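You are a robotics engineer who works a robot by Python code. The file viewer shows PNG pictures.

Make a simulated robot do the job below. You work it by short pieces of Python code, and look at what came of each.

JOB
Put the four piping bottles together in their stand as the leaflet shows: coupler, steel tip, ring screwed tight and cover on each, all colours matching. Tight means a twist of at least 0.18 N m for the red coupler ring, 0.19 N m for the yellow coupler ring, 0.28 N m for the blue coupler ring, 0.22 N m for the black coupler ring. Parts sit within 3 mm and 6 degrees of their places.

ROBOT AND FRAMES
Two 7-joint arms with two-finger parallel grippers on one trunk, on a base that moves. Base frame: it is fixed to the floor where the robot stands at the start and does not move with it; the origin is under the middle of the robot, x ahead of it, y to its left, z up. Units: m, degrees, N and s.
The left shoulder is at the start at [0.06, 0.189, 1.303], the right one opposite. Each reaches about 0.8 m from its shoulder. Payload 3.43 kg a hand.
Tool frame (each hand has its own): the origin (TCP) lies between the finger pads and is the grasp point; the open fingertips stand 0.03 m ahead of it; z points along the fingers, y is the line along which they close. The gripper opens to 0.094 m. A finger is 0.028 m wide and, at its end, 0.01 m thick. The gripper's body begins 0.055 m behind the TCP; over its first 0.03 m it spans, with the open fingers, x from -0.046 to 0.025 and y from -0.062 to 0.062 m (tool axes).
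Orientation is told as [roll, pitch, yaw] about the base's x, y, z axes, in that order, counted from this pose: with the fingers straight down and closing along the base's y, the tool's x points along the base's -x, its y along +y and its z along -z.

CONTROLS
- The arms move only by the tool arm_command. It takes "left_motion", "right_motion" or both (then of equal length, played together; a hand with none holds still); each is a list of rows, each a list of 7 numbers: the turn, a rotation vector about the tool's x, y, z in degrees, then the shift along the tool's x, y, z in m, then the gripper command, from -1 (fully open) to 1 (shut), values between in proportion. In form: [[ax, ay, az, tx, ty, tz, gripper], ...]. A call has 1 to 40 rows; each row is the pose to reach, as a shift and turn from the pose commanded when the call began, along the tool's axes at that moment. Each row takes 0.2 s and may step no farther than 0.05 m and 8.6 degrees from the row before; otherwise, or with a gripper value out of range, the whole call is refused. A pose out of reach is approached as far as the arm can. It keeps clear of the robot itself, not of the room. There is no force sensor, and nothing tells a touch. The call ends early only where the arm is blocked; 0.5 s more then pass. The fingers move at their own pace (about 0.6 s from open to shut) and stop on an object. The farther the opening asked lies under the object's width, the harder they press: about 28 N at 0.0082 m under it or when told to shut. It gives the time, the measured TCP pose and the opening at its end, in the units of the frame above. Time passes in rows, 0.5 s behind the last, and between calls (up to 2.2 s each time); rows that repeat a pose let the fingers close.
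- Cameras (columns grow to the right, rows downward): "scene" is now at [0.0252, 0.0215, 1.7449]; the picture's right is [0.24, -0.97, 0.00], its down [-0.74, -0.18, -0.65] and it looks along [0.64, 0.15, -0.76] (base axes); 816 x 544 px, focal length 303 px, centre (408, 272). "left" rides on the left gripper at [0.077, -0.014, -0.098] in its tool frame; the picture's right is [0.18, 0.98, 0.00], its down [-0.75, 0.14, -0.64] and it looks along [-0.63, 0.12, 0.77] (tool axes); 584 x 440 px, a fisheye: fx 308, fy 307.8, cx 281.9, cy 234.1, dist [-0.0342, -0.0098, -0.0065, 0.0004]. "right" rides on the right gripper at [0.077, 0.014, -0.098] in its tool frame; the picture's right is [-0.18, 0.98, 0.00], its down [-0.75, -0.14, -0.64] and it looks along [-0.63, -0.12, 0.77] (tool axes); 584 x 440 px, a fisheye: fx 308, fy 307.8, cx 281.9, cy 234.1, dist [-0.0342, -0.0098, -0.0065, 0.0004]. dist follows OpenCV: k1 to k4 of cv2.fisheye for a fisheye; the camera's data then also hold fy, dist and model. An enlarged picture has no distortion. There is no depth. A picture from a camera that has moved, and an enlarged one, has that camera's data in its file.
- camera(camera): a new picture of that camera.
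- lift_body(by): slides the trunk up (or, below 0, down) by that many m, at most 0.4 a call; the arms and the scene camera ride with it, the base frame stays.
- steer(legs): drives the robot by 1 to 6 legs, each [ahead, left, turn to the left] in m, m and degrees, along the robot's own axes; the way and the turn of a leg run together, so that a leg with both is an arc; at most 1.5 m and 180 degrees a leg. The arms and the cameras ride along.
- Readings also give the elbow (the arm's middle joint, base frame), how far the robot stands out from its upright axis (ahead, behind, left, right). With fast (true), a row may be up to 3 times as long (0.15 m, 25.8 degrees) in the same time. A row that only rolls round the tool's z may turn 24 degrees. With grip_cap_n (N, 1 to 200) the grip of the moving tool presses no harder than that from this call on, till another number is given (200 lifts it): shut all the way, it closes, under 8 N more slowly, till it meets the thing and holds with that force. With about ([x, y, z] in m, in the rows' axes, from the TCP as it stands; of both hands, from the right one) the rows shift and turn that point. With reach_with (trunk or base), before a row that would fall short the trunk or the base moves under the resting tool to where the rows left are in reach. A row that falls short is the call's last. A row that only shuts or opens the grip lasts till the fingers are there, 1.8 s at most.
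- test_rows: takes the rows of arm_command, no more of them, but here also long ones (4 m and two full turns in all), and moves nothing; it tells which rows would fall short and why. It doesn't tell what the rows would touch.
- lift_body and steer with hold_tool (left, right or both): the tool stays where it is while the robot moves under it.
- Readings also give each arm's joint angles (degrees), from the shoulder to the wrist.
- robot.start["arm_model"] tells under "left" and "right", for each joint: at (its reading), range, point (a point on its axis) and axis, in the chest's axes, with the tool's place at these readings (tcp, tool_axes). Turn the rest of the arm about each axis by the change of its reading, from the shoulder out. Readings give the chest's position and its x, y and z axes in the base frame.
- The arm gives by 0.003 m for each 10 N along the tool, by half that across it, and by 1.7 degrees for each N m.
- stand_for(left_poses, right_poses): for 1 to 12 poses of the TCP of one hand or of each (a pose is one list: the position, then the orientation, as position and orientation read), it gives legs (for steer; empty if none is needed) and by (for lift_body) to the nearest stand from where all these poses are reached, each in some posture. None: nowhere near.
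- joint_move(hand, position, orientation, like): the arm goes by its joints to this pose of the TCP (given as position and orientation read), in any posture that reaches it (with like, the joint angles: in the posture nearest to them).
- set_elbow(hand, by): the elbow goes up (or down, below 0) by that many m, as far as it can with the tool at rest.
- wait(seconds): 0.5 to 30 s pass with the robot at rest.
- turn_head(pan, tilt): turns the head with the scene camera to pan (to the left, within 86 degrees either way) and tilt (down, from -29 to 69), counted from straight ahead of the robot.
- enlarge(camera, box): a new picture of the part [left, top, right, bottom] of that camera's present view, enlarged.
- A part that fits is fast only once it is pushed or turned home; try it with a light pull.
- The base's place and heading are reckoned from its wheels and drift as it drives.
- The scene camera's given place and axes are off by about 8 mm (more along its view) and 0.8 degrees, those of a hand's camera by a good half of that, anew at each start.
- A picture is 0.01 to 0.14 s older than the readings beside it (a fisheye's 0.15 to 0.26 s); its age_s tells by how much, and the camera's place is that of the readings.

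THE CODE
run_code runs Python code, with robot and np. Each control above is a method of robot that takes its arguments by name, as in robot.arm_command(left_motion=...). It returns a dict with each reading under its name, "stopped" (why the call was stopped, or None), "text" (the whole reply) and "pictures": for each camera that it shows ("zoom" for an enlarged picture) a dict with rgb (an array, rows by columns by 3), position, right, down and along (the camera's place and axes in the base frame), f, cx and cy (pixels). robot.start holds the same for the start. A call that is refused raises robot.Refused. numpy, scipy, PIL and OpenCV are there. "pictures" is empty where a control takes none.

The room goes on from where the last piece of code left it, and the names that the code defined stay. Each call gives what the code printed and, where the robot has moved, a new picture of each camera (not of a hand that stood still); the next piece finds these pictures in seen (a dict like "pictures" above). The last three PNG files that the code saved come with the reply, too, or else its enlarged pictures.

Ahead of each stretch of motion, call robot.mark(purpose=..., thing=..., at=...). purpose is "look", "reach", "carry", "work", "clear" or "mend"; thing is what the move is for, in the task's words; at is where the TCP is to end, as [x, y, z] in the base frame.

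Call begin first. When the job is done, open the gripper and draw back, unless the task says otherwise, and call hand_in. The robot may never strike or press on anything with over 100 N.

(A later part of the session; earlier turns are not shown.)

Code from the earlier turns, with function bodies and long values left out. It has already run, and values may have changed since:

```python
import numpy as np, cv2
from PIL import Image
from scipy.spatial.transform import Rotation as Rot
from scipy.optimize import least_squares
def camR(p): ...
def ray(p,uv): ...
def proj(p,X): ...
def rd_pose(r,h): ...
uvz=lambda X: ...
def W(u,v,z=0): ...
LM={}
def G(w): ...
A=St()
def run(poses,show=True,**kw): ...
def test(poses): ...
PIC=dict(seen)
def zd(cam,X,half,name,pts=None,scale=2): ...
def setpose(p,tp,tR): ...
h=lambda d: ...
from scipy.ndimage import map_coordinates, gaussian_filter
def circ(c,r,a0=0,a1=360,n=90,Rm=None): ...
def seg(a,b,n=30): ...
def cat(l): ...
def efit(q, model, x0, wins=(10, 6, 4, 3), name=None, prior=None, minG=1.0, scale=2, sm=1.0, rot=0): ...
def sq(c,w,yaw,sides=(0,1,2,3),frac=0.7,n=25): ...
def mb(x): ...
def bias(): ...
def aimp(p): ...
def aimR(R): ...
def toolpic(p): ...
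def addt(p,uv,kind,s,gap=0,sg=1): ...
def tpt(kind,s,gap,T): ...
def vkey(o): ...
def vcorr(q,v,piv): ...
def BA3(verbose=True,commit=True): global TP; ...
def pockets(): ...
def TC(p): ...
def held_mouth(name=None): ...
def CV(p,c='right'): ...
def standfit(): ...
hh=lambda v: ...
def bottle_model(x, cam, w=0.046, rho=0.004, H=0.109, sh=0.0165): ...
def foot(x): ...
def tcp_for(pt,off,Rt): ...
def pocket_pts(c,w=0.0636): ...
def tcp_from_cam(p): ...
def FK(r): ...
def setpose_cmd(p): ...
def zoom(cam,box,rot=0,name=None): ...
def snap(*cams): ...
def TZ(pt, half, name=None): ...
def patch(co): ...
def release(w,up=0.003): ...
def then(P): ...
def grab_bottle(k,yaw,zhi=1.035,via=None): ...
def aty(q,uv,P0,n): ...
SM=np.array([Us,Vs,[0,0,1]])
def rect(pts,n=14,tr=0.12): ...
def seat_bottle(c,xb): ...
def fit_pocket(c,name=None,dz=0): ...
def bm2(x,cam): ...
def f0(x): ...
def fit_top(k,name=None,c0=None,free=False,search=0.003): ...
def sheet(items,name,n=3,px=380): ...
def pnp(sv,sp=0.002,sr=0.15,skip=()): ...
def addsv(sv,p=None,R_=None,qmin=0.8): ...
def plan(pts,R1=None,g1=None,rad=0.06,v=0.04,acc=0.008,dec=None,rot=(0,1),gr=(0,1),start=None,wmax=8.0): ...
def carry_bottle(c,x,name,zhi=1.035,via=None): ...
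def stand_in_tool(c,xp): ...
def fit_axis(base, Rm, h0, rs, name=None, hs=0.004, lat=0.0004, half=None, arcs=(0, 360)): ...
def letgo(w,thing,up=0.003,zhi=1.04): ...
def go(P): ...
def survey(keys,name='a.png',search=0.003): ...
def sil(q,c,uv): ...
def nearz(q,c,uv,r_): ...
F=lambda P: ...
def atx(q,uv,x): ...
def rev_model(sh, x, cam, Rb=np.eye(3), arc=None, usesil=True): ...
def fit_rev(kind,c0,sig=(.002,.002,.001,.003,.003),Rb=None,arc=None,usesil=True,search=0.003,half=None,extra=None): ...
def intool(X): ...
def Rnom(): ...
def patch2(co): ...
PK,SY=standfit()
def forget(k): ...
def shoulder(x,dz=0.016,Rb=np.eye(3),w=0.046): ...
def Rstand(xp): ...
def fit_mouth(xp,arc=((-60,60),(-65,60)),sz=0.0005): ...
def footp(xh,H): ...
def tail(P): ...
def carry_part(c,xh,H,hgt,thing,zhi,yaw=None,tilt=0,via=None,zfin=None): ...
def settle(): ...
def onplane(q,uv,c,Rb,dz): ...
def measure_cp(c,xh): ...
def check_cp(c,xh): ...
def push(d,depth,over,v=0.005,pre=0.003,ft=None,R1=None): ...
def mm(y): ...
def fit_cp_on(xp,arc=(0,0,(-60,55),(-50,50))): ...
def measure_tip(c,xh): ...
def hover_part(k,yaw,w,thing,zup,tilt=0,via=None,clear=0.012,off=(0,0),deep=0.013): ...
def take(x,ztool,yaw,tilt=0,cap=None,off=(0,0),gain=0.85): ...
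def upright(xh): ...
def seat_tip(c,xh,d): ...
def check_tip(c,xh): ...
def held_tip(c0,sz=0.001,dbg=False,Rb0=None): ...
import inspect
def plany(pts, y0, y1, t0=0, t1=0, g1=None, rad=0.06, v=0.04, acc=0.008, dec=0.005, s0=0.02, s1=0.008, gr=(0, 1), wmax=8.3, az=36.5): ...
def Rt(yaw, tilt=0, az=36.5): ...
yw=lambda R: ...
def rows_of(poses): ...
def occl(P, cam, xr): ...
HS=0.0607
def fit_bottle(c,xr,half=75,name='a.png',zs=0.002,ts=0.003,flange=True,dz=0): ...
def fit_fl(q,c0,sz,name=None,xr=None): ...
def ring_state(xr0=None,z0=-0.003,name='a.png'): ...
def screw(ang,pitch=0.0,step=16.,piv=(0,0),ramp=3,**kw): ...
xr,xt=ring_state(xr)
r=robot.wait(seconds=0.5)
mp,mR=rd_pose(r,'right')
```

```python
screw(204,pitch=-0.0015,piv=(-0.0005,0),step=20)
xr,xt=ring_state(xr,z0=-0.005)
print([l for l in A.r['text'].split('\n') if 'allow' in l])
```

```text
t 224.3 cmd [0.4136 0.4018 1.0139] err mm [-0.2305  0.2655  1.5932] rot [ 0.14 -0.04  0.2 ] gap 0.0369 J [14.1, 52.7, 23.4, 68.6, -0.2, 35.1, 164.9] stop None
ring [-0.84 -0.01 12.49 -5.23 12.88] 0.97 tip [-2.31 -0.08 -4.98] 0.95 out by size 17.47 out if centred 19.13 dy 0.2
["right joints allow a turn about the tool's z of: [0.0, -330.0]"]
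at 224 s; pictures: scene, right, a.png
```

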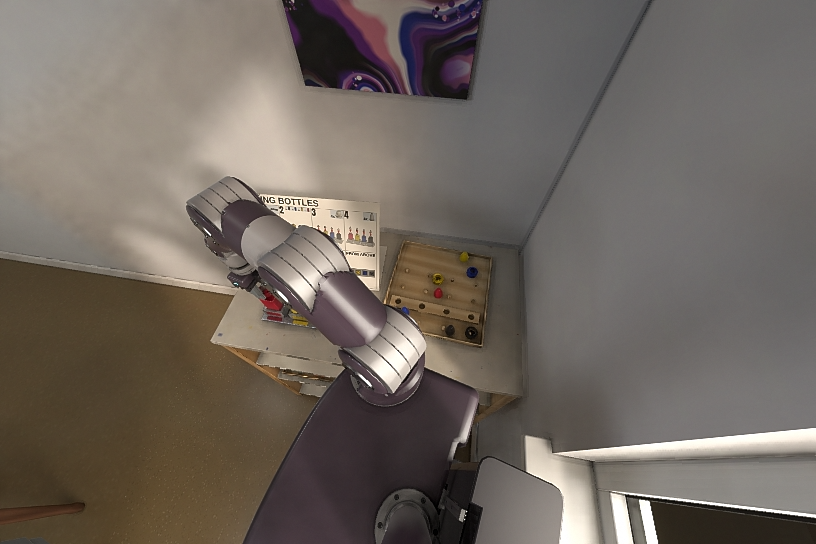

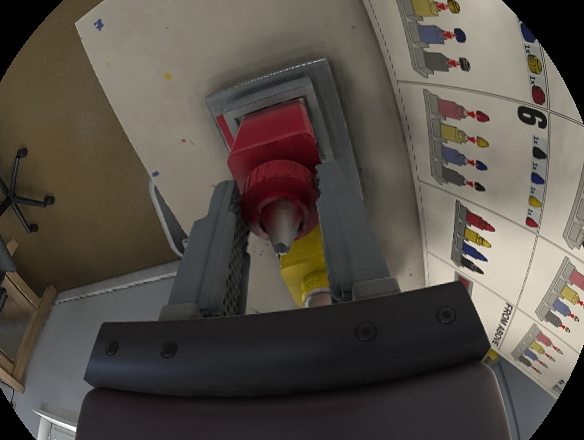

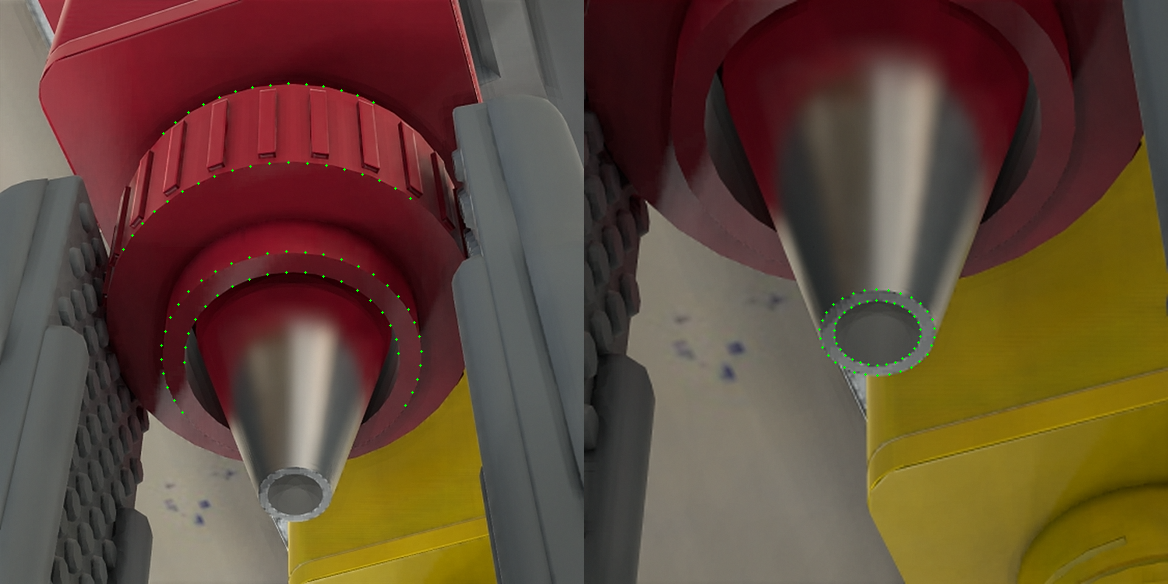

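```python
def rollrows(p,R,g,ang,pitch=0.0,step=22.,piv=(0,0),up=2.,down=2.5):
    for n in range(2,60):
        k=np.arange(n);ws=np.minimum(np.minimum((k+1)/up,(n-k)/down),1);w=np.cumsum(ws)/ws.sum()
        if abs(ang)/ws.sum()<=step: break
    pv=np.r_[piv,0];P=[]
    for a in w*ang:
        R_=R@Rot.from_euler('z',a,degrees=True).as_matrix();P.append((p+R@pv-R_@pv+[0,0,-pitch*a/360],R_,g))
    return P
def stroke(back,fwd,cap,piv=(-0.0005,0),pitch=0.003,dz=0.0,step=22.,wopen=0.048):
    g=G(wopen);P=[(A.p,A.R,g)];P+=rollrows(A.p,A.R,g,-back,dz*360/back,23.5,piv,1.5,2)
    p,R,_=P[-1];P.append((p,R,g));P.append((p,R,1.0));P+=rollrows(p,R,1.0,fwd,pitch,step,piv)
    t=test(P[:40])
    if 'every row' not in t: print(t);raise RuntimeError('reach')
    print(len(P));run(P,grip_cap_n=cap);snap()
def ribs(xr,name=None):
    z=TZ(xr[:3]+[0.012,0,0.012],36);q=TC(z);a=np.radians(np.arange(-40,40,0.25));Rm=Rot.from_rotvec([xr[3],xr[4],0]).as_matrix()
    im=q['rgb'].astype(float).sum(-1);prof=0
    for dz in np.linspace(0.0085,0.018,12):
        u=proj(q,np.c_[0.0188*np.cos(a),0.0188*np.sin(a),0*a+dz]@Rm.T+xr[:3]);prof=prof+map_coordinates(im,[u[:,1],u[:,0]],order=1)
    e=np.abs(np.gradient(gaussian_filter(prof,1.)));e=np.sqrt(e);c=((e-e.mean())*np.hanning(len(a))*np.exp(1j*24*a)).sum()
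    if name: Image.fromarray(q['rgb']).save(name)
    ph=np.degrees(np.angle(c))/24;print('rib phase',round(ph,2));return ph
ribs(xr)
stroke(326,326,7)
xr,xt=ring_state(xr,z0=-0.008);ribs(xr)
```

```text
rib phase 5.77
35
t 233.0 cmd [0.4136 0.4018 1.0112] err mm [1.2695 0.0655 0.8098] rot [ 0.27 -0.08 -0.1 ] gap 0.0367 J [14.1, 52.5, 25.1, 67.3, -0.1, 34.8, 165.2] stop None
ring [-0.41 -0.01 10.81 -6.62 13.07] 0.96 tip [-1.24 -0.79 -9.22] 0.97 out by size 20.03 out if centred 20.93 dy -0.61
rib phase 0.98
at 233 s; pictures: scene, right, a.png
```

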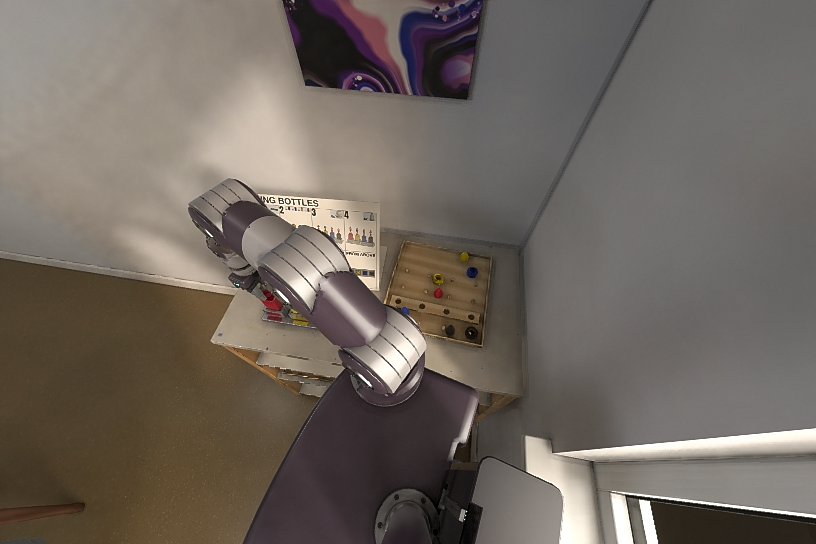

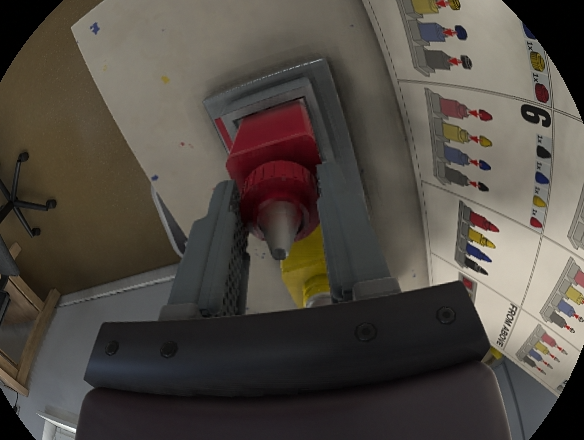

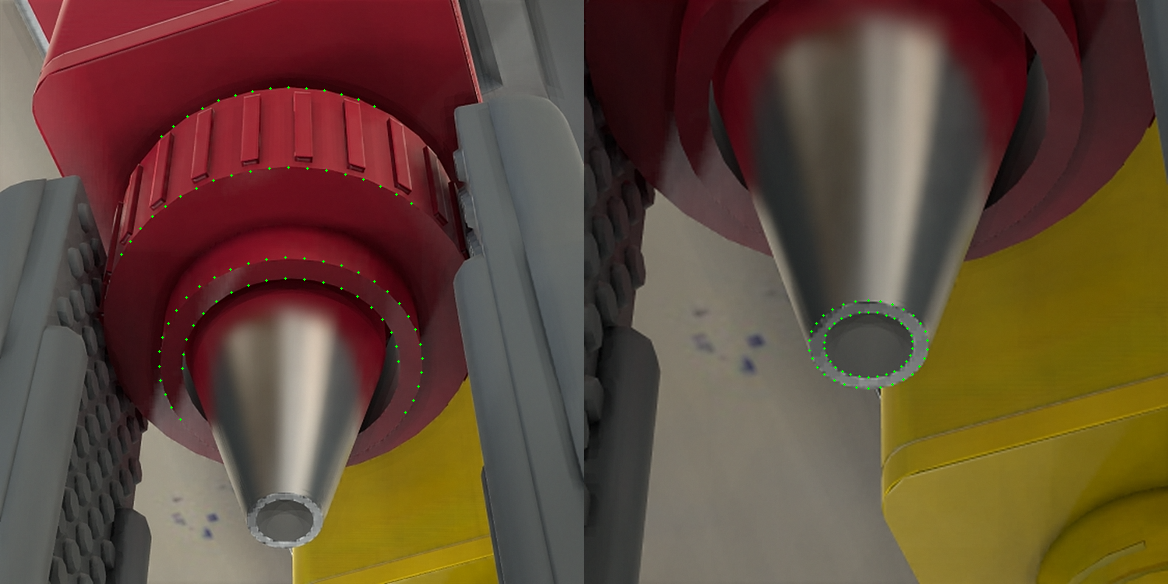

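```python
ph0=ribs(xr)
stroke(326,326,7,dz=0.0005)
xr,xt=ring_state(xr,z0=-0.011);ph=ribs(xr);print('slip mod 15',((ph0+326-ph)+7.5)%15-7.5)
```

```text
rib phase 1.08
35
t 241.6 cmd [0.4136 0.4018 1.009 ] err mm [ 0.9695 -0.9345  0.8265] rot [ 0.09 -0.18  0.1 ] gap 0.0365 J [14.1, 52.5, 26.0, 66.3, -0.2, 35.0, 165.2] stop None
ring [ 0.32 -0.   10.52 -4.78  4.51] 0.95 tip [ -0.31   0.3  -12.47] 0.96 out by size 22.99 out if centred 23.67 dy 0.42
rib phase -3.83
slip mod 15 0.9127668520116003
at 242 s; pictures: scene, a.png
```

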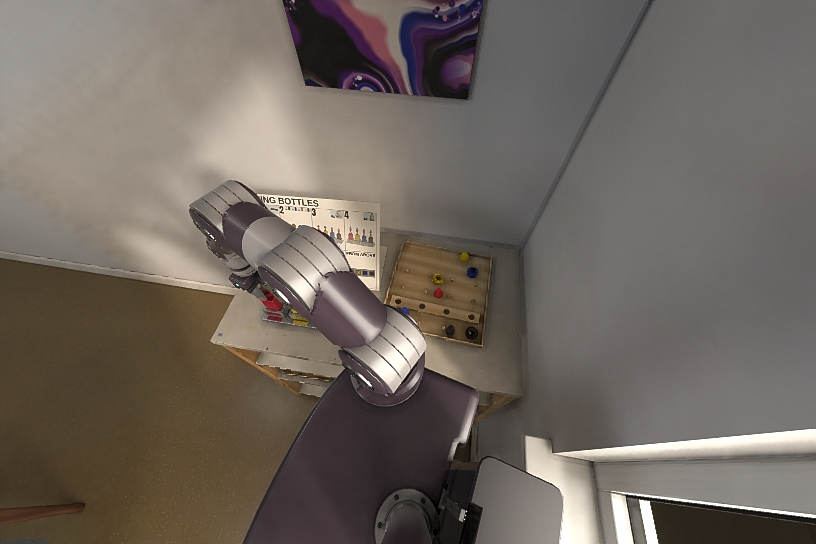

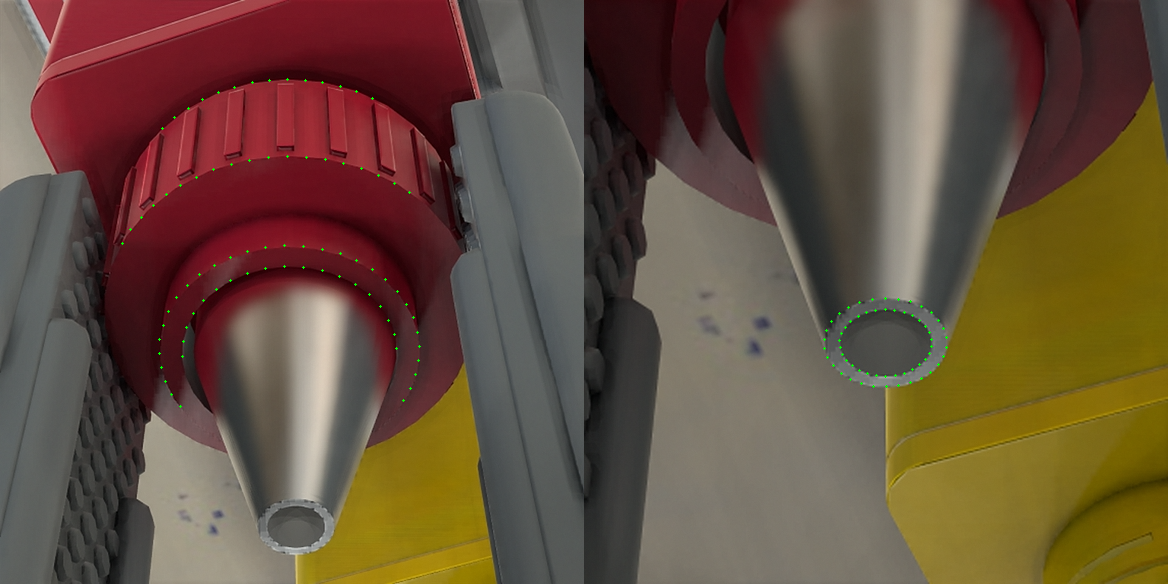

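```python
ph0=ribs(xr)
stroke(300,112,7,dz=0.0008,piv=(0,0))
xr,xt=ring_state(xr,z0=-0.013);ph=ribs(xr);print('slip mod 15',((ph0+300-ph)+7.5)%15-7.5)
```

```text
rib phase -3.75
24
t 248.2 cmd [0.4136 0.4018 1.0088] err mm [ 0.9695 -1.2345  1.0598] rot [ 0.24 -0.32  0.1 ] gap 0.0361 J [14.0, 53.7, 25.7, 66.1, -0.6, 34.2, -22.6] stop None
ring [ 0.64  0.02 11.44 -3.28  5.94] 0.96 tip [ -0.61  -0.1  -12.05] 1.0 out by size 23.49 out if centred 24.81 dy 0.12
rib phase -7.05
slip mod 15 3.2944270589246685
at 248 s; pictures: scene, right, a.png
```

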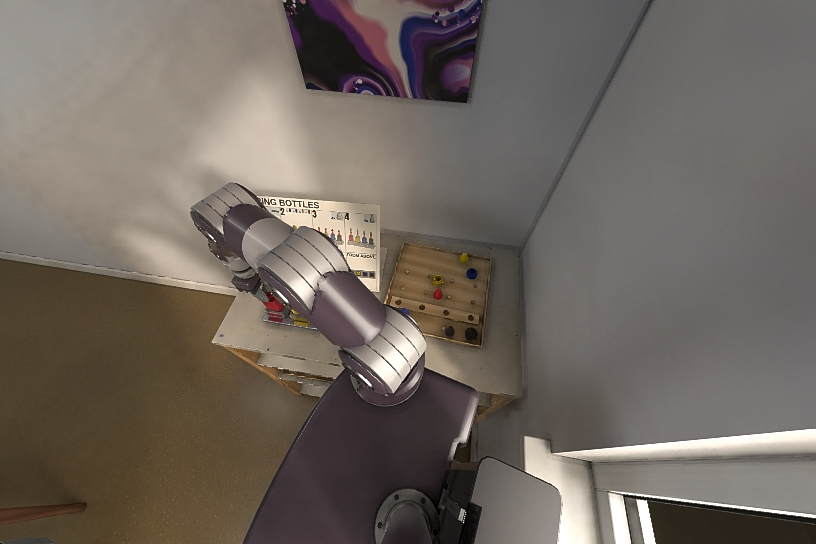

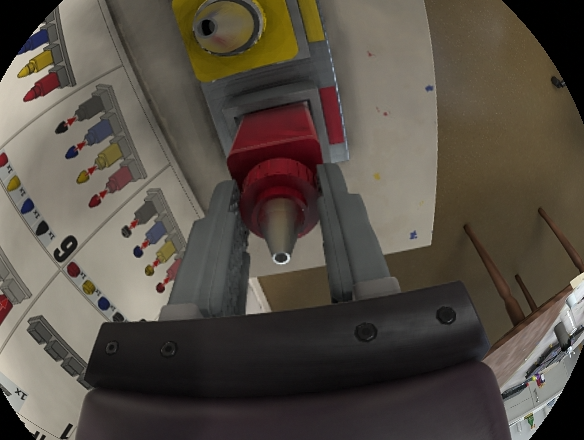

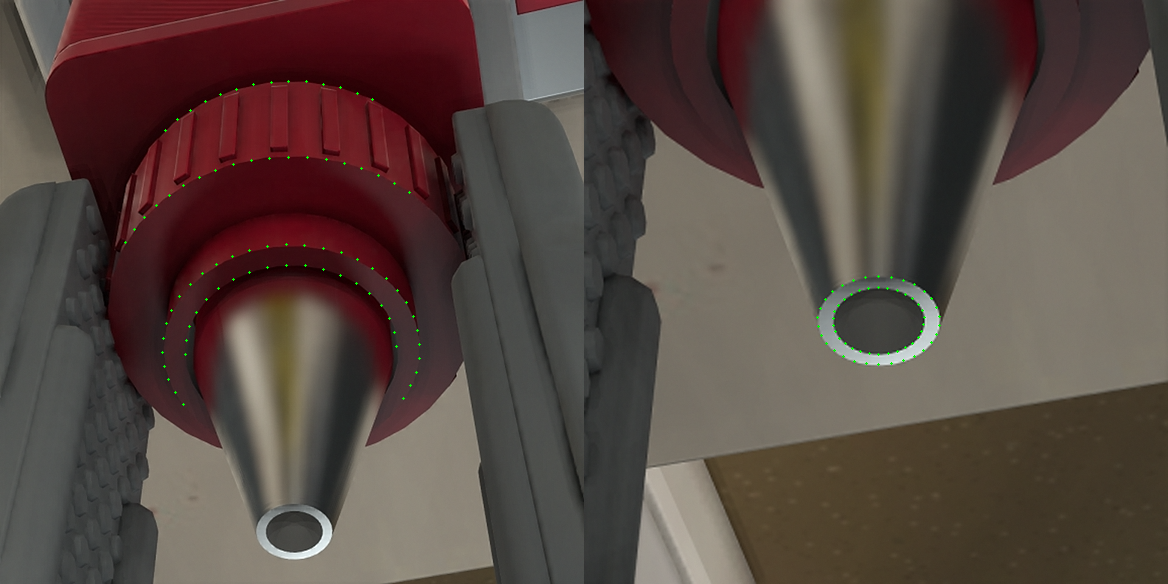

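```python
import cv2
def shot():
    snap();return dict(q=TC(PIC['right']),p=A.p.copy(),R=A.R.copy())
def rays_(q,uv):
    o=np.array(q['position']);return o,np.array([ray(q,u)[1] for u in uv])
def ortho(S,z,cen,half=0.16,res=0.0005):
    g=np.arange(-half,half,res);X,Y=np.meshgrid(g,-g);Pw=np.c_[cen[0]+X.ravel(),cen[1]+Y.ravel(),0*X.ravel()+z]
    Pt=(Pw-S['p'])@S['R'];uv=proj(S['q'],Pt).astype(np.float32).reshape(len(g),len(g),2)
    return cv2.remap(S['q']['rgb'],uv[...,0],uv[...,1],cv2.INTER_CUBIC)
print(PIC['right'].keys())
S0=shot();ph0=ribs(xr)
Image.fromarray(ortho(S0,0.857,A.p,0.25,0.0007)).save('a.png')
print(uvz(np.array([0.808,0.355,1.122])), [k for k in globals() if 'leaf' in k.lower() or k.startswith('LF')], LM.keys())
```

```text
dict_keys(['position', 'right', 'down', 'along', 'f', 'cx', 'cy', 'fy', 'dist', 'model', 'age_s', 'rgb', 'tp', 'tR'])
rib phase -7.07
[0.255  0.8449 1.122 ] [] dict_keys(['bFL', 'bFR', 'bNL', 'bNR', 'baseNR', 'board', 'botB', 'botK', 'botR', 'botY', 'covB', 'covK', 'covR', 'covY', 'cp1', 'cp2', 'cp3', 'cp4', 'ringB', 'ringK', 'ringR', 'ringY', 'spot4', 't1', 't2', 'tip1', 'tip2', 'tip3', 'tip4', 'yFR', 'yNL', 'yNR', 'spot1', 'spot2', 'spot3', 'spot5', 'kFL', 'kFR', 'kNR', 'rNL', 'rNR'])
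at 248 s; pictures: a.png
```

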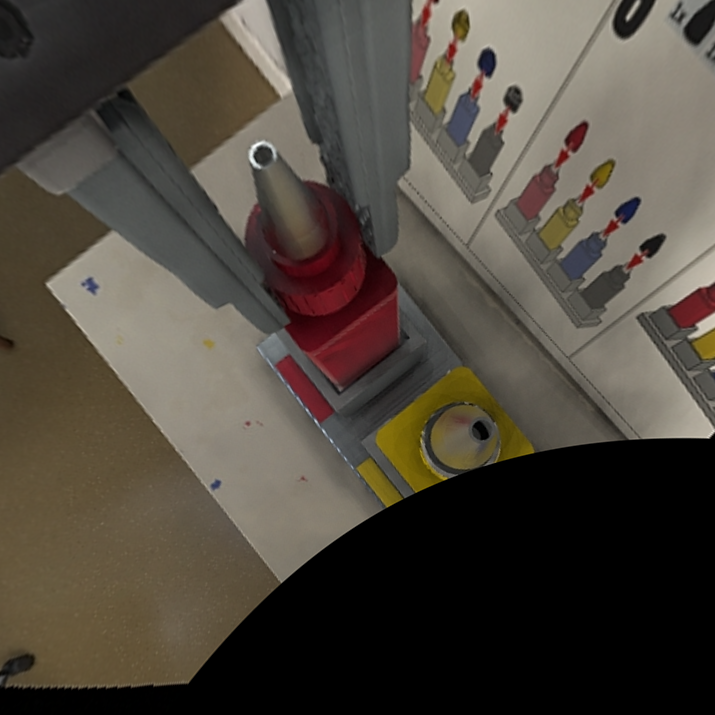

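```python
Uv=np.array([np.cos(np.radians(-49.5)),np.sin(np.radians(-49.5)),0]);Vv=np.array([np.cos(np.radians(40.5)),np.sin(np.radians(40.5)),0])
def vray(q,uv):
    x=(uv[:,0]-q['cx'])/q['f'];y=(uv[:,1]-q['cy'])/q['fy'];rd=np.hypot(x,y);th=rd.copy();k=q['dist']
    for _ in range(8): th=rd/(1+k[0]*th**2+k[1]*th**4+k[2]*th**6+k[3]*th**8);th=np.clip(th,0,1.5)
    s=np.sin(th)/np.maximum(rd,1e-9);return np.c_[x*s,y*s,np.cos(th)]@camR(q).T
def world_pts(S,uv):
    d=vray(S['q'],uv)@S['R'].T;o=S['p']+S['R']@S['q']['position'];t=np.full(len(d),1.6);lab=np.zeros(len(d),int)
    tf=-o[2]/np.minimum(d[:,2],-1e-6);t=np.minimum(t,tf)
    tt=(0.857-o[2])/np.minimum(d[:,2],-1e-6);P=o+d*tt[:,None];m=(P@Vv>0.47)&(P@Vv<0.96)&(P@Uv>-0.19)&(P@Uv<0.72);t[m]=tt[m];lab[m]=1
    n=Vv*0.265-np.array([0,0,0.155]);tl=((W(0,0.69,0.857)-o)@n)/(d@n);P=o+d*tl[:,None]
    m=(tl>0)&(P@Uv>-0.17)&(P@Uv<0.255)&(P[:,2]>0.86)&(P[:,2]<1.122);t[m]=tl[m];lab[m]=2
    # rays that pass the stand with its bottles, or the tray
    for z in (0.86,0.89,0.92,0.95,0.98,1.01,1.03):
        P=o+d*((z-o[2])/np.minimum(d[:,2],-1e-6))[:,None];L=(P-np.r_[(PK['R'][:2]+PK['K'][:2])/2,0])@SM.T
        lab[(np.abs(L[:,0])<(0.18 if z<0.9 else 0.165))&(np.abs(L[:,1])<(0.058 if z<0.9 else 0.038))]=3
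    return o+d*t[:,None],lab
GM=np.ones((440,584),np.uint8);cv2.fillPoly(GM,[np.array([[195,140],[385,130],[430,265],[475,265],[510,360],[520,440],[60,440],[70,310],[130,295]])],0)
yy,xx=np.mgrid[:440,:584];GM[np.hypot(xx-282,yy-234)>300]=0
def twist(S0,S1,name=None):
    uv=np.c_[xx.ravel(),yy.ravel()].astype(float);Pw,lab=world_pts(S0,uv)
    u1=proj(S1['q'],(Pw-S1['p'])@S1['R']).astype(np.float32).reshape(440,584,2)
    g0=cv2.cvtColor(S0['q']['rgb'],cv2.COLOR_RGB2GRAY);g1=cv2.remap(cv2.cvtColor(S1['q']['rgb'],cv2.COLOR_RGB2GRAY),u1[...,0],u1[...,1],cv2.INTER_CUBIC)
    M=GM*cv2.remap(GM,u1[...,0],u1[...,1],cv2.INTER_NEAREST)*(lab.reshape(440,584)!=3);M=cv2.erode(M.astype(np.uint8),np.ones((15,15),np.uint8),borderValue=0)
    g1=np.clip(g1*(g0[M>0].mean()/g1[M>0].mean()),0,255).astype(np.uint8)
    f=cv2.goodFeaturesToTrack(cv2.GaussianBlur(g0,(0,0),1),200,0.02,7,mask=M)
    f1,st,_=cv2.calcOpticalFlowPyrLK(g0,g1,f,None,winSize=(15,15),maxLevel=1);ok=st[:,0]==1;f,f1=f[ok,0].astype(float),f1[ok,0].astype(float)
    X,lb=world_pts(S0,f);X1,_=world_pts(S0,f1);ob=proj(S1['q'],(X1-S1['p'])@S1['R'])
    def res(x): return np.r_[(proj(S1['q'],(X-S1['p']-x[:3])@(Rot.from_rotvec(x[3:]).as_matrix()@S1['R']))-ob).ravel(),x[:3]/0.003*0.2]
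    so=least_squares(res,np.zeros(6),loss='cauchy',f_scale=0.2,x_scale=1e-3);cov=np.linalg.inv(so.jac.T@so.jac)*0.15**2
    print('hand moved vs order: mm',(so.x[:3]*1000).round(2),'deg',np.degrees(so.x[3:]).round(3),'+-',np.degrees(np.sqrt(cov[5,5])).round(3),'n',len(f),np.bincount(lb,minlength=3),'med res',np.median(np.abs(so.fun)).round(2))
    if name: Image.fromarray(np.dstack([g0,g1,g1])*np.where(M>0,1,0).astype(np.uint8)[...,None]).save(name)
    return np.degrees(so.x[5])
print(twist(S0,shot()))
def tighten(ang,cap,piv=(0,0),step=5.):
    P=[(A.p,A.R,1.0)]+rollrows(A.p,A.R,1.0,ang,0,step,piv,1.5,1.5);run(P,grip_cap_n=cap)
tighten(12,14)
S1=shot();twist(S0,S1,'b.png')
xr,xt=ring_state(xr,z0=-0.013);ph=ribs(xr);print('slip',((ph0-ph)+2)%15-2)
```

```text
hand moved vs order: mm [0. 0. 0.] deg [ 0.001  0.002 -0.001] +- 0.008 n 85 [22  2 61] med res 0.01
-0.0006259754845202232
t 249.6 cmd [0.4136 0.4018 1.0088] err mm [ 1.0695 -0.5345  0.8598] rot [ 0.26 -0.1   0.4 ] gap 0.0357 J [14.1, 53.7, 25.8, 66.1, -0.2, 34.0, -11.2] stop None
hand moved vs order: mm [-1.6   0.17 -0.43] deg [ 0.039 -0.038  0.179] +- 0.026 n 53 [ 9  2 42] med res 0.05
ring [ 0.94 -0.03 11.54 -3.14  8.43] 0.95 tip [ -0.37   0.02 -11.98] 0.98 out by size 23.52 out if centred 24.92 dy 0.3
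rib phase 2.83
slip 5.108061748698955
at 250 s; pictures: scene, right, b.png, a.png
```

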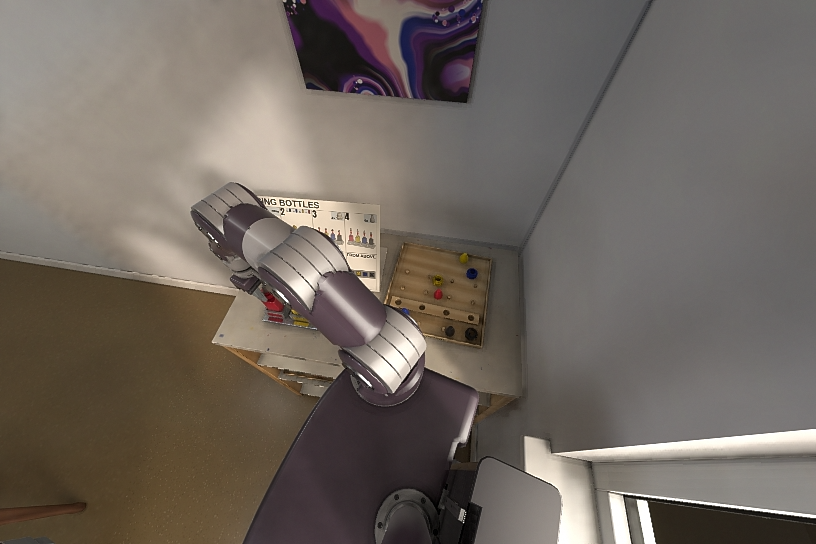

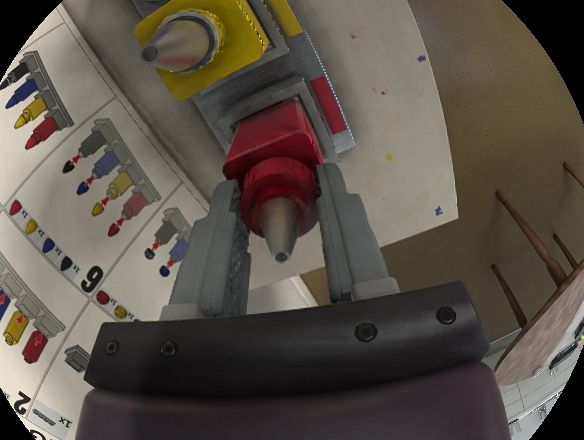

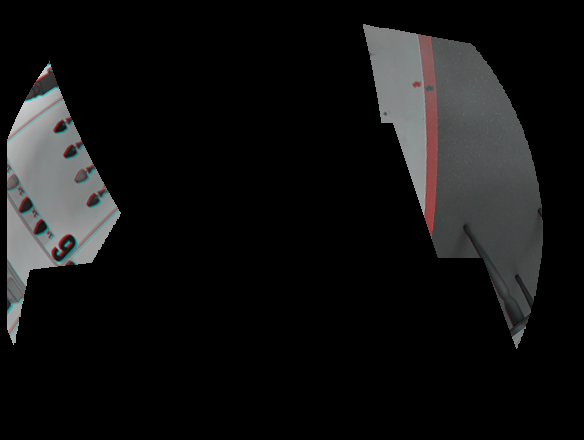

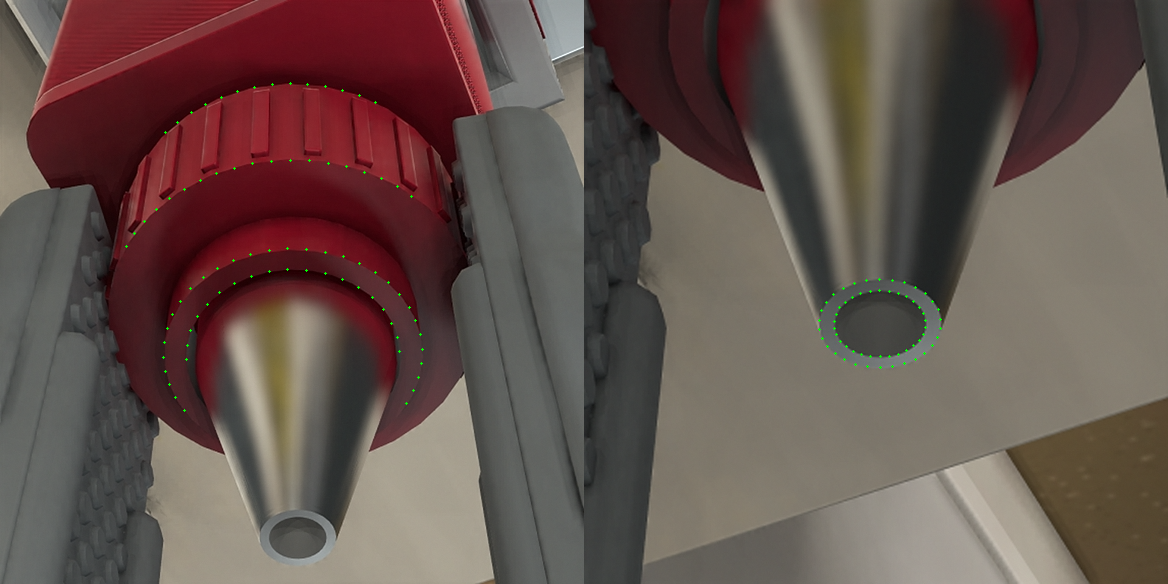

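```python
a=ortho(S0,0.857,A.p,0.25,0.0007);b=ortho(S1,0.857,A.p,0.25,0.0007)
g=lambda I:cv2.cvtColor(I,cv2.COLOR_RGB2GRAY)
Image.fromarray(np.dstack([g(a),g(b),g(b)])).save('a.png')
a=ortho(S0,0.8742,PK['R'],0.1,0.0003);b=ortho(S1,0.8742,PK['R'],0.1,0.0003)
Image.fromarray(np.dstack([g(a),g(b),g(b)])).save('b.png')
a=ortho(S0,0.9064+HS,PK['R'],0.04,0.00012);b=ortho(S1,0.9064+HS,PK['R'],0.04,0.00012)
Image.fromarray(np.dstack([g(a),g(b),g(b)])).save('c.png')
for pt in ([48,285],[280,580]):
    X=np.array([A.p[0]-0.25+pt[0]*0.0007,A.p[1]+0.25-pt[1]*0.0007,0.857]);print(uvz(X))
```

```text
[-0.2157  0.4438  0.857 ]
[0.0467 0.4331 0.857 ]
at 250 s; pictures: a.png, b.png, c.png
```

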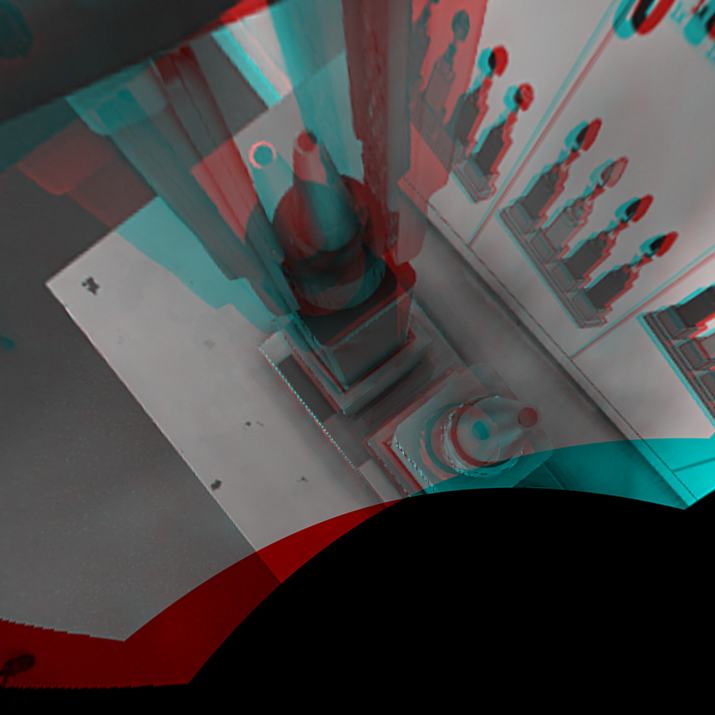

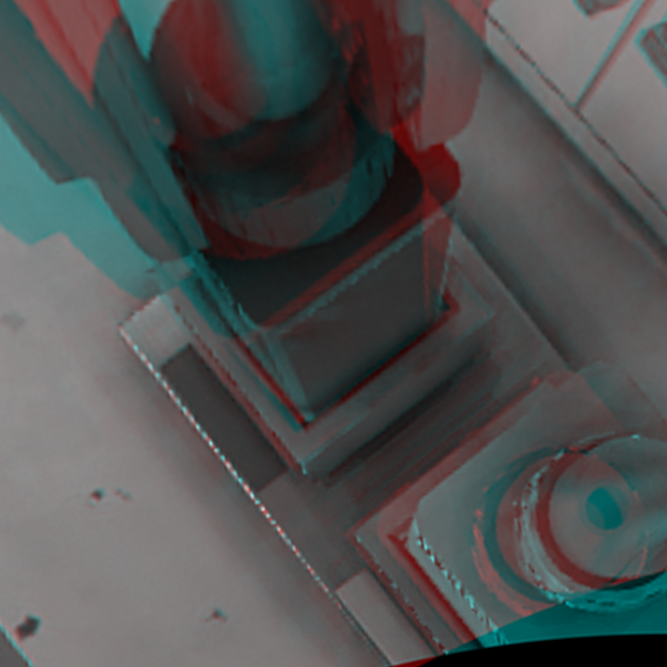

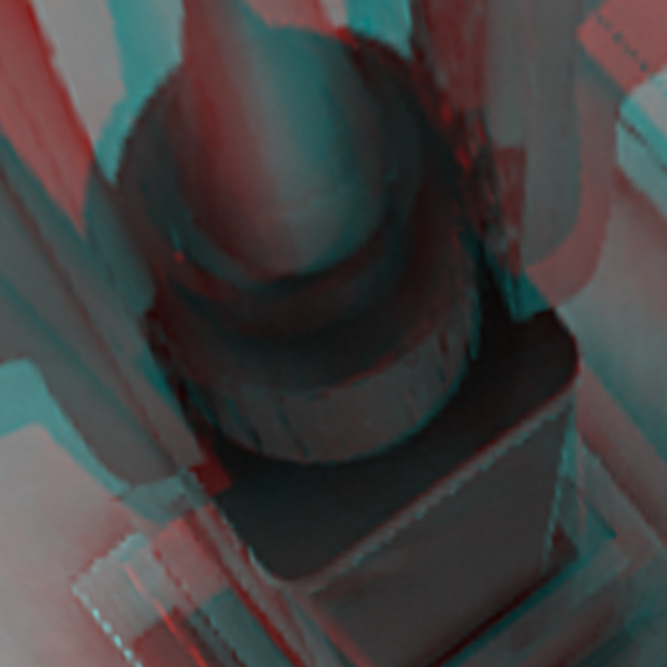

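```python
src=inspect.getsource(world_pts).replace("(P@Vv>0.47)&(P@Vv<0.96)&(P@Uv>-0.19)","(P@Vv>0.432-0.04*(P@Uv))&(P@Vv<0.96)&(P@Uv>-0.22)");exec(src)
twist(S0,S1)
ph0=ribs(xr)
tighten(14,200)
S2=shot();twist(S1,S2)
xr,xt=ring_state(xr,z0=-0.013,name=None);ph=ribs(xr);print('slip',((ph0-ph)+1)%15-1)
def cmp(Sa,Sb,c,name='b.png'):
    g=lambda I:cv2.cvtColor(I,cv2.COLOR_RGB2GRAY)
    a=ortho(Sa,0.8742,PK[c],0.12,0.0004);b=ortho(Sb,0.8742,PK[c],0.12,0.0004);Image.fromarray(np.dstack([g(a),g(b),g(b)])).save(name)
cmp(S1,S2,'R')
```

```text
hand moved vs order: mm [-1.53  0.02 -0.6 ] deg [ 0.126 -0.038  0.207] +- 0.019 n 53 [ 6  5 42] med res 0.04
rib phase 2.76
t 251.0 cmd [0.4136 0.4018 1.0088] err mm [ 1.3695 -0.7345  0.9598] rot [ 0.31 -0.04  0.7 ] gap 0.0352 J [14.1, 53.6, 25.8, 66.1, -0.2, 34.0, 2.4] stop None
hand moved vs order: mm [-0.85  0.01 -0.49] deg [ 0.243 -0.058 -0.406] +- 0.037 n 30 [ 2  7 21] med res 0.05
ring [ 1.17  0.01 11.58 -2.62  7.15] 0.94 tip [ -0.01   0.18 -12.06] 0.98 out by size 23.64 out if centred 24.9 dy 0.39
rib phase 2.47
slip 0.28225058327471597
at 251 s; pictures: scene, right, b.png
```

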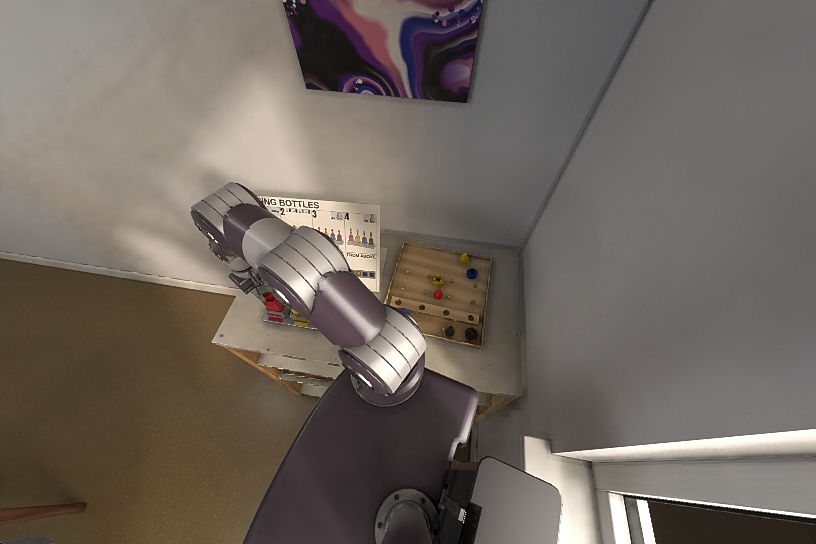

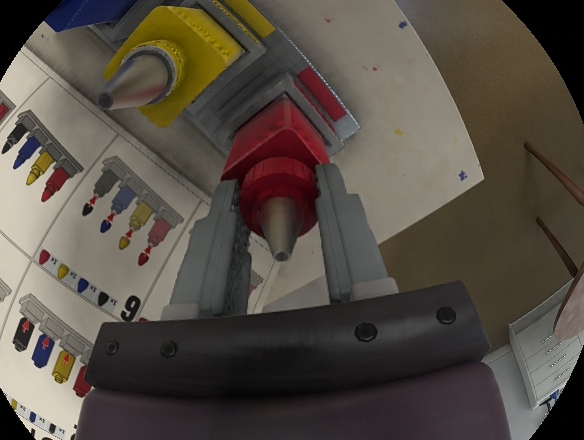

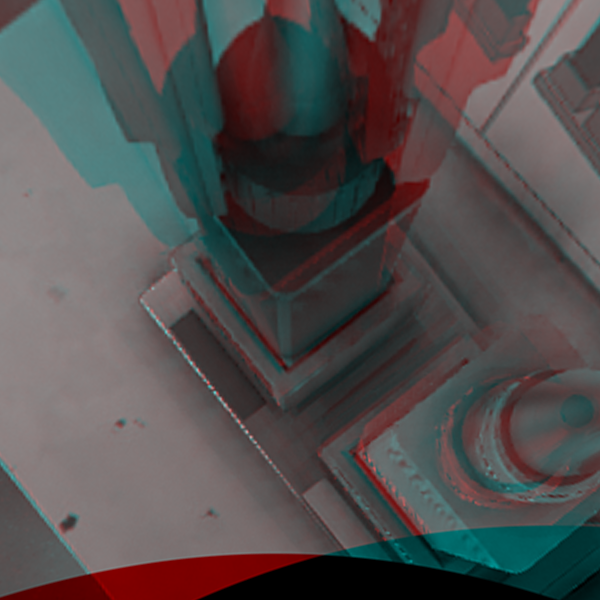

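```python
robot.mark(purpose='clear',thing='red coupler ring',at=[float(A.p[0]),float(A.p[1]),1.075])
run([(A.p,A.R,G(0.05))])
S3=shot();tw=twist(S2,S3,'b.png');print('torque about',-tw/1.7)
xr,xt=ring_state(xr,z0=-0.013);ph=ribs(xr)
```

```text
t 251.5 cmd [0.4136 0.4018 1.0088] err mm [ 0.7695 -1.4345  0.9598] rot [ 0.35 -0.24  0.4 ] gap 0.0504 J [14.1, 53.7, 25.8, 66.1, -0.2, 34.1, 3.0] stop None
hand moved vs order: mm [-0.55 -0.67 -0.34] deg [-0.045 -0.118 -1.036] +- 0.013 n 53 [ 9  7 37] med res 0.05
torque about 0.6093042057441055
ring [-0.56 -0.81 11.69 -7.95 15.98] 0.94 tip [ -2.28  -0.81 -11.71] 0.99 out by size 23.4 out if centred 25.2 dy 0.34
rib phase 1.68
at 252 s; pictures: scene, right, b.png, a.png
```

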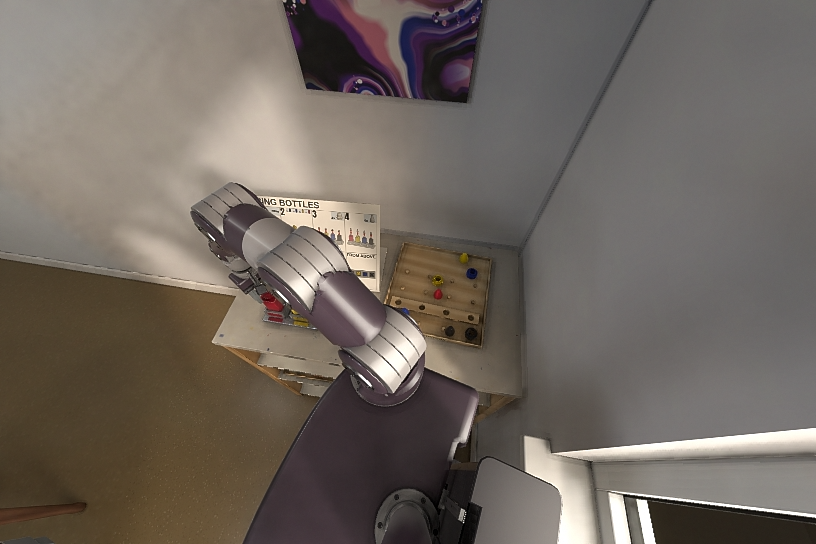

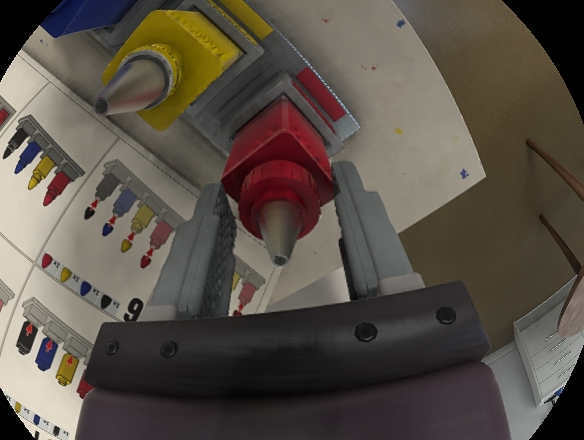

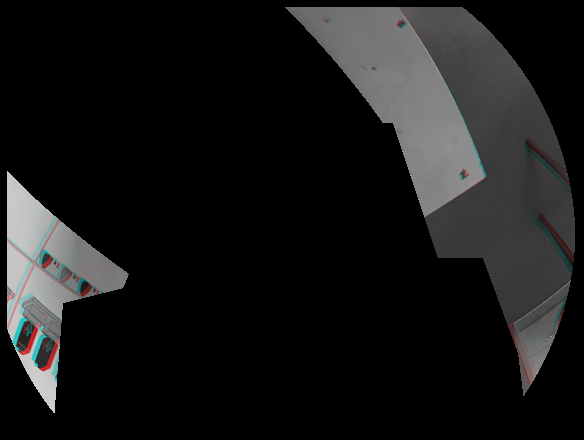

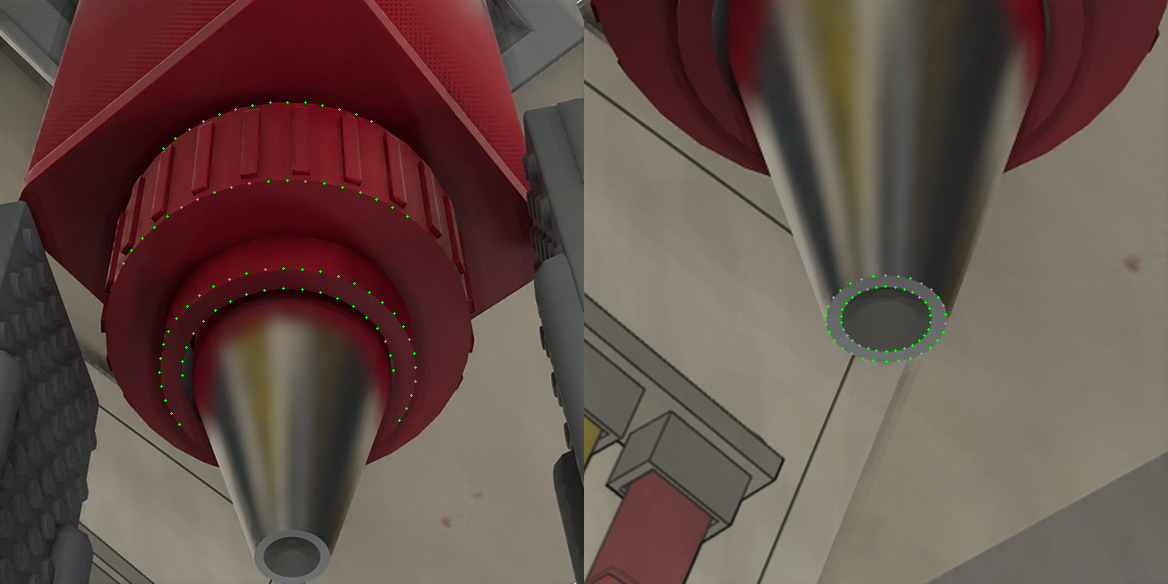

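```python
hover_part('ringY',80,0.052,'yellow coupler ring',1.075,via=[W(0.33,0.63,1.075)],clear=0.012,deep=0.018)
settle()
c0=intool(LM['ringY'])
x,s,it=fit_rev('ri',c0,sig=(.003,.003,.002,.01,.01))
print(x*1000,s, A.p+A.R@x[:3])
sheet([it],'a.png',n=1,px=584)
```

```text
t 257.9 cmd [0.8792 0.1498 0.9277] err mm [ 0.7359 -0.1686  0.5928] rot [-0.02 -0.1   0.4 ] gap 0.0511 J [86.7, 57.3, 34.1, 69.1, -0.3, 19.2, -49.6] stop None
[-0.4607  1.2696 41.1503 -3.0424  6.1253] 0.9677419354838709 [0.878  0.1504 0.8866]
at 258 s; pictures: scene, right, a.png
```

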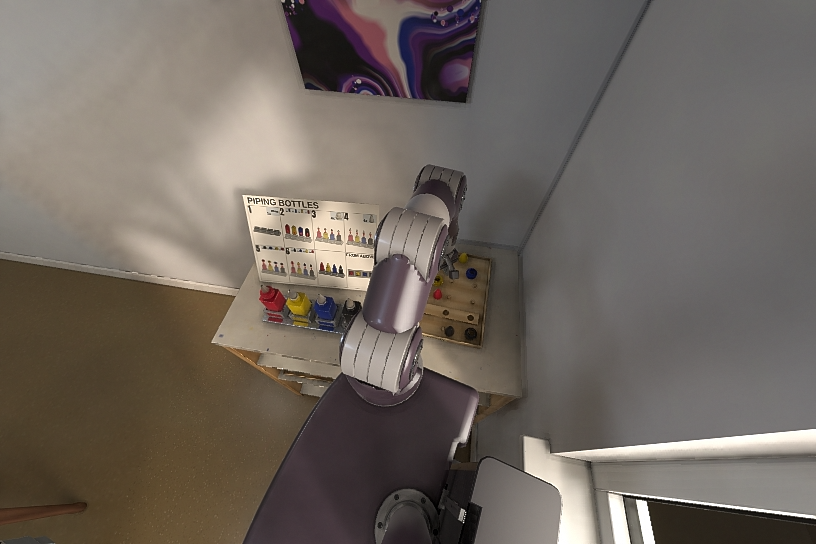

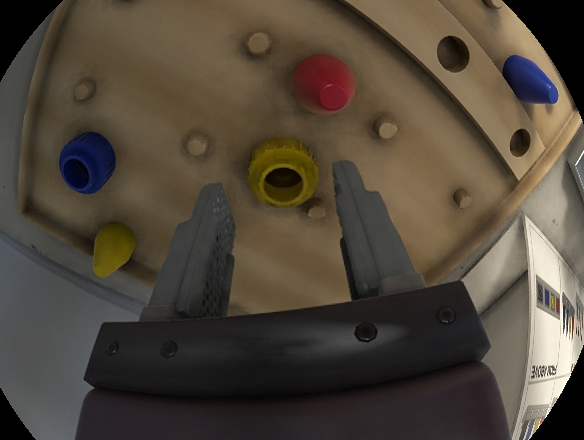

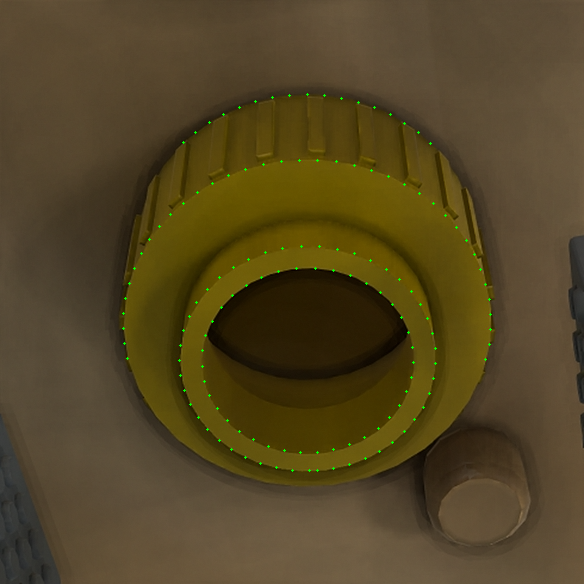

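```python
def clearance(pts,x,w):
    q=TC(PIC['right']);out=[]
    for uv,dz,r_ in pts:
        P_=onplane(q,uv,x[:3],np.eye(3),dz)
        dx=max(abs(P_[0])-14,0);ay=abs(P_[1]);dy=max(ay-(w*500+10),0,0);out.append(np.hypot(dx,dy)-r_);print(P_,'clear',round(out[-1],1))
    return min(out)
cl=clearance([((317,212),0.0145,5.5),((196,146),0.0145,5.5),((386,130),0.0145,5.5),((333,97),-0.015,15)],x,0.052)
assert cl>2.5
take(x,0.013,80,cap=14)
xh,s,it=fit_rev('ri',np.array([0,0,0.013]),sig=(.003,.003,.002,.02,.02),arc=[None,None,(-60,40),(-45,30)])
print(xh*1000,s);sheet([it],'a.png',n=1,px=584)
```

```text
[-30.3  14.9  14.5] clear 10.8
[ 25.9 -42.7  14.5] clear 8.2
[16.4 58.9 14.5] clear 17.5
[ 45.8  28.7 -15. ] clear 16.8
t 261.1 cmd [0.8782 0.1503 0.8996] err mm [ 1.5307 -0.0416  1.8431] rot [ 0.16 -0.23 -0.1 ] gap 0.0356 J [86.6, 62.6, 33.5, 65.3, 0.3, 18.3, -49.8] stop None
[ 0.5305  0.1201 12.6126 -3.8777  2.1205] 0.9617021276595744
at 261 s; pictures: scene, right, a.png
```

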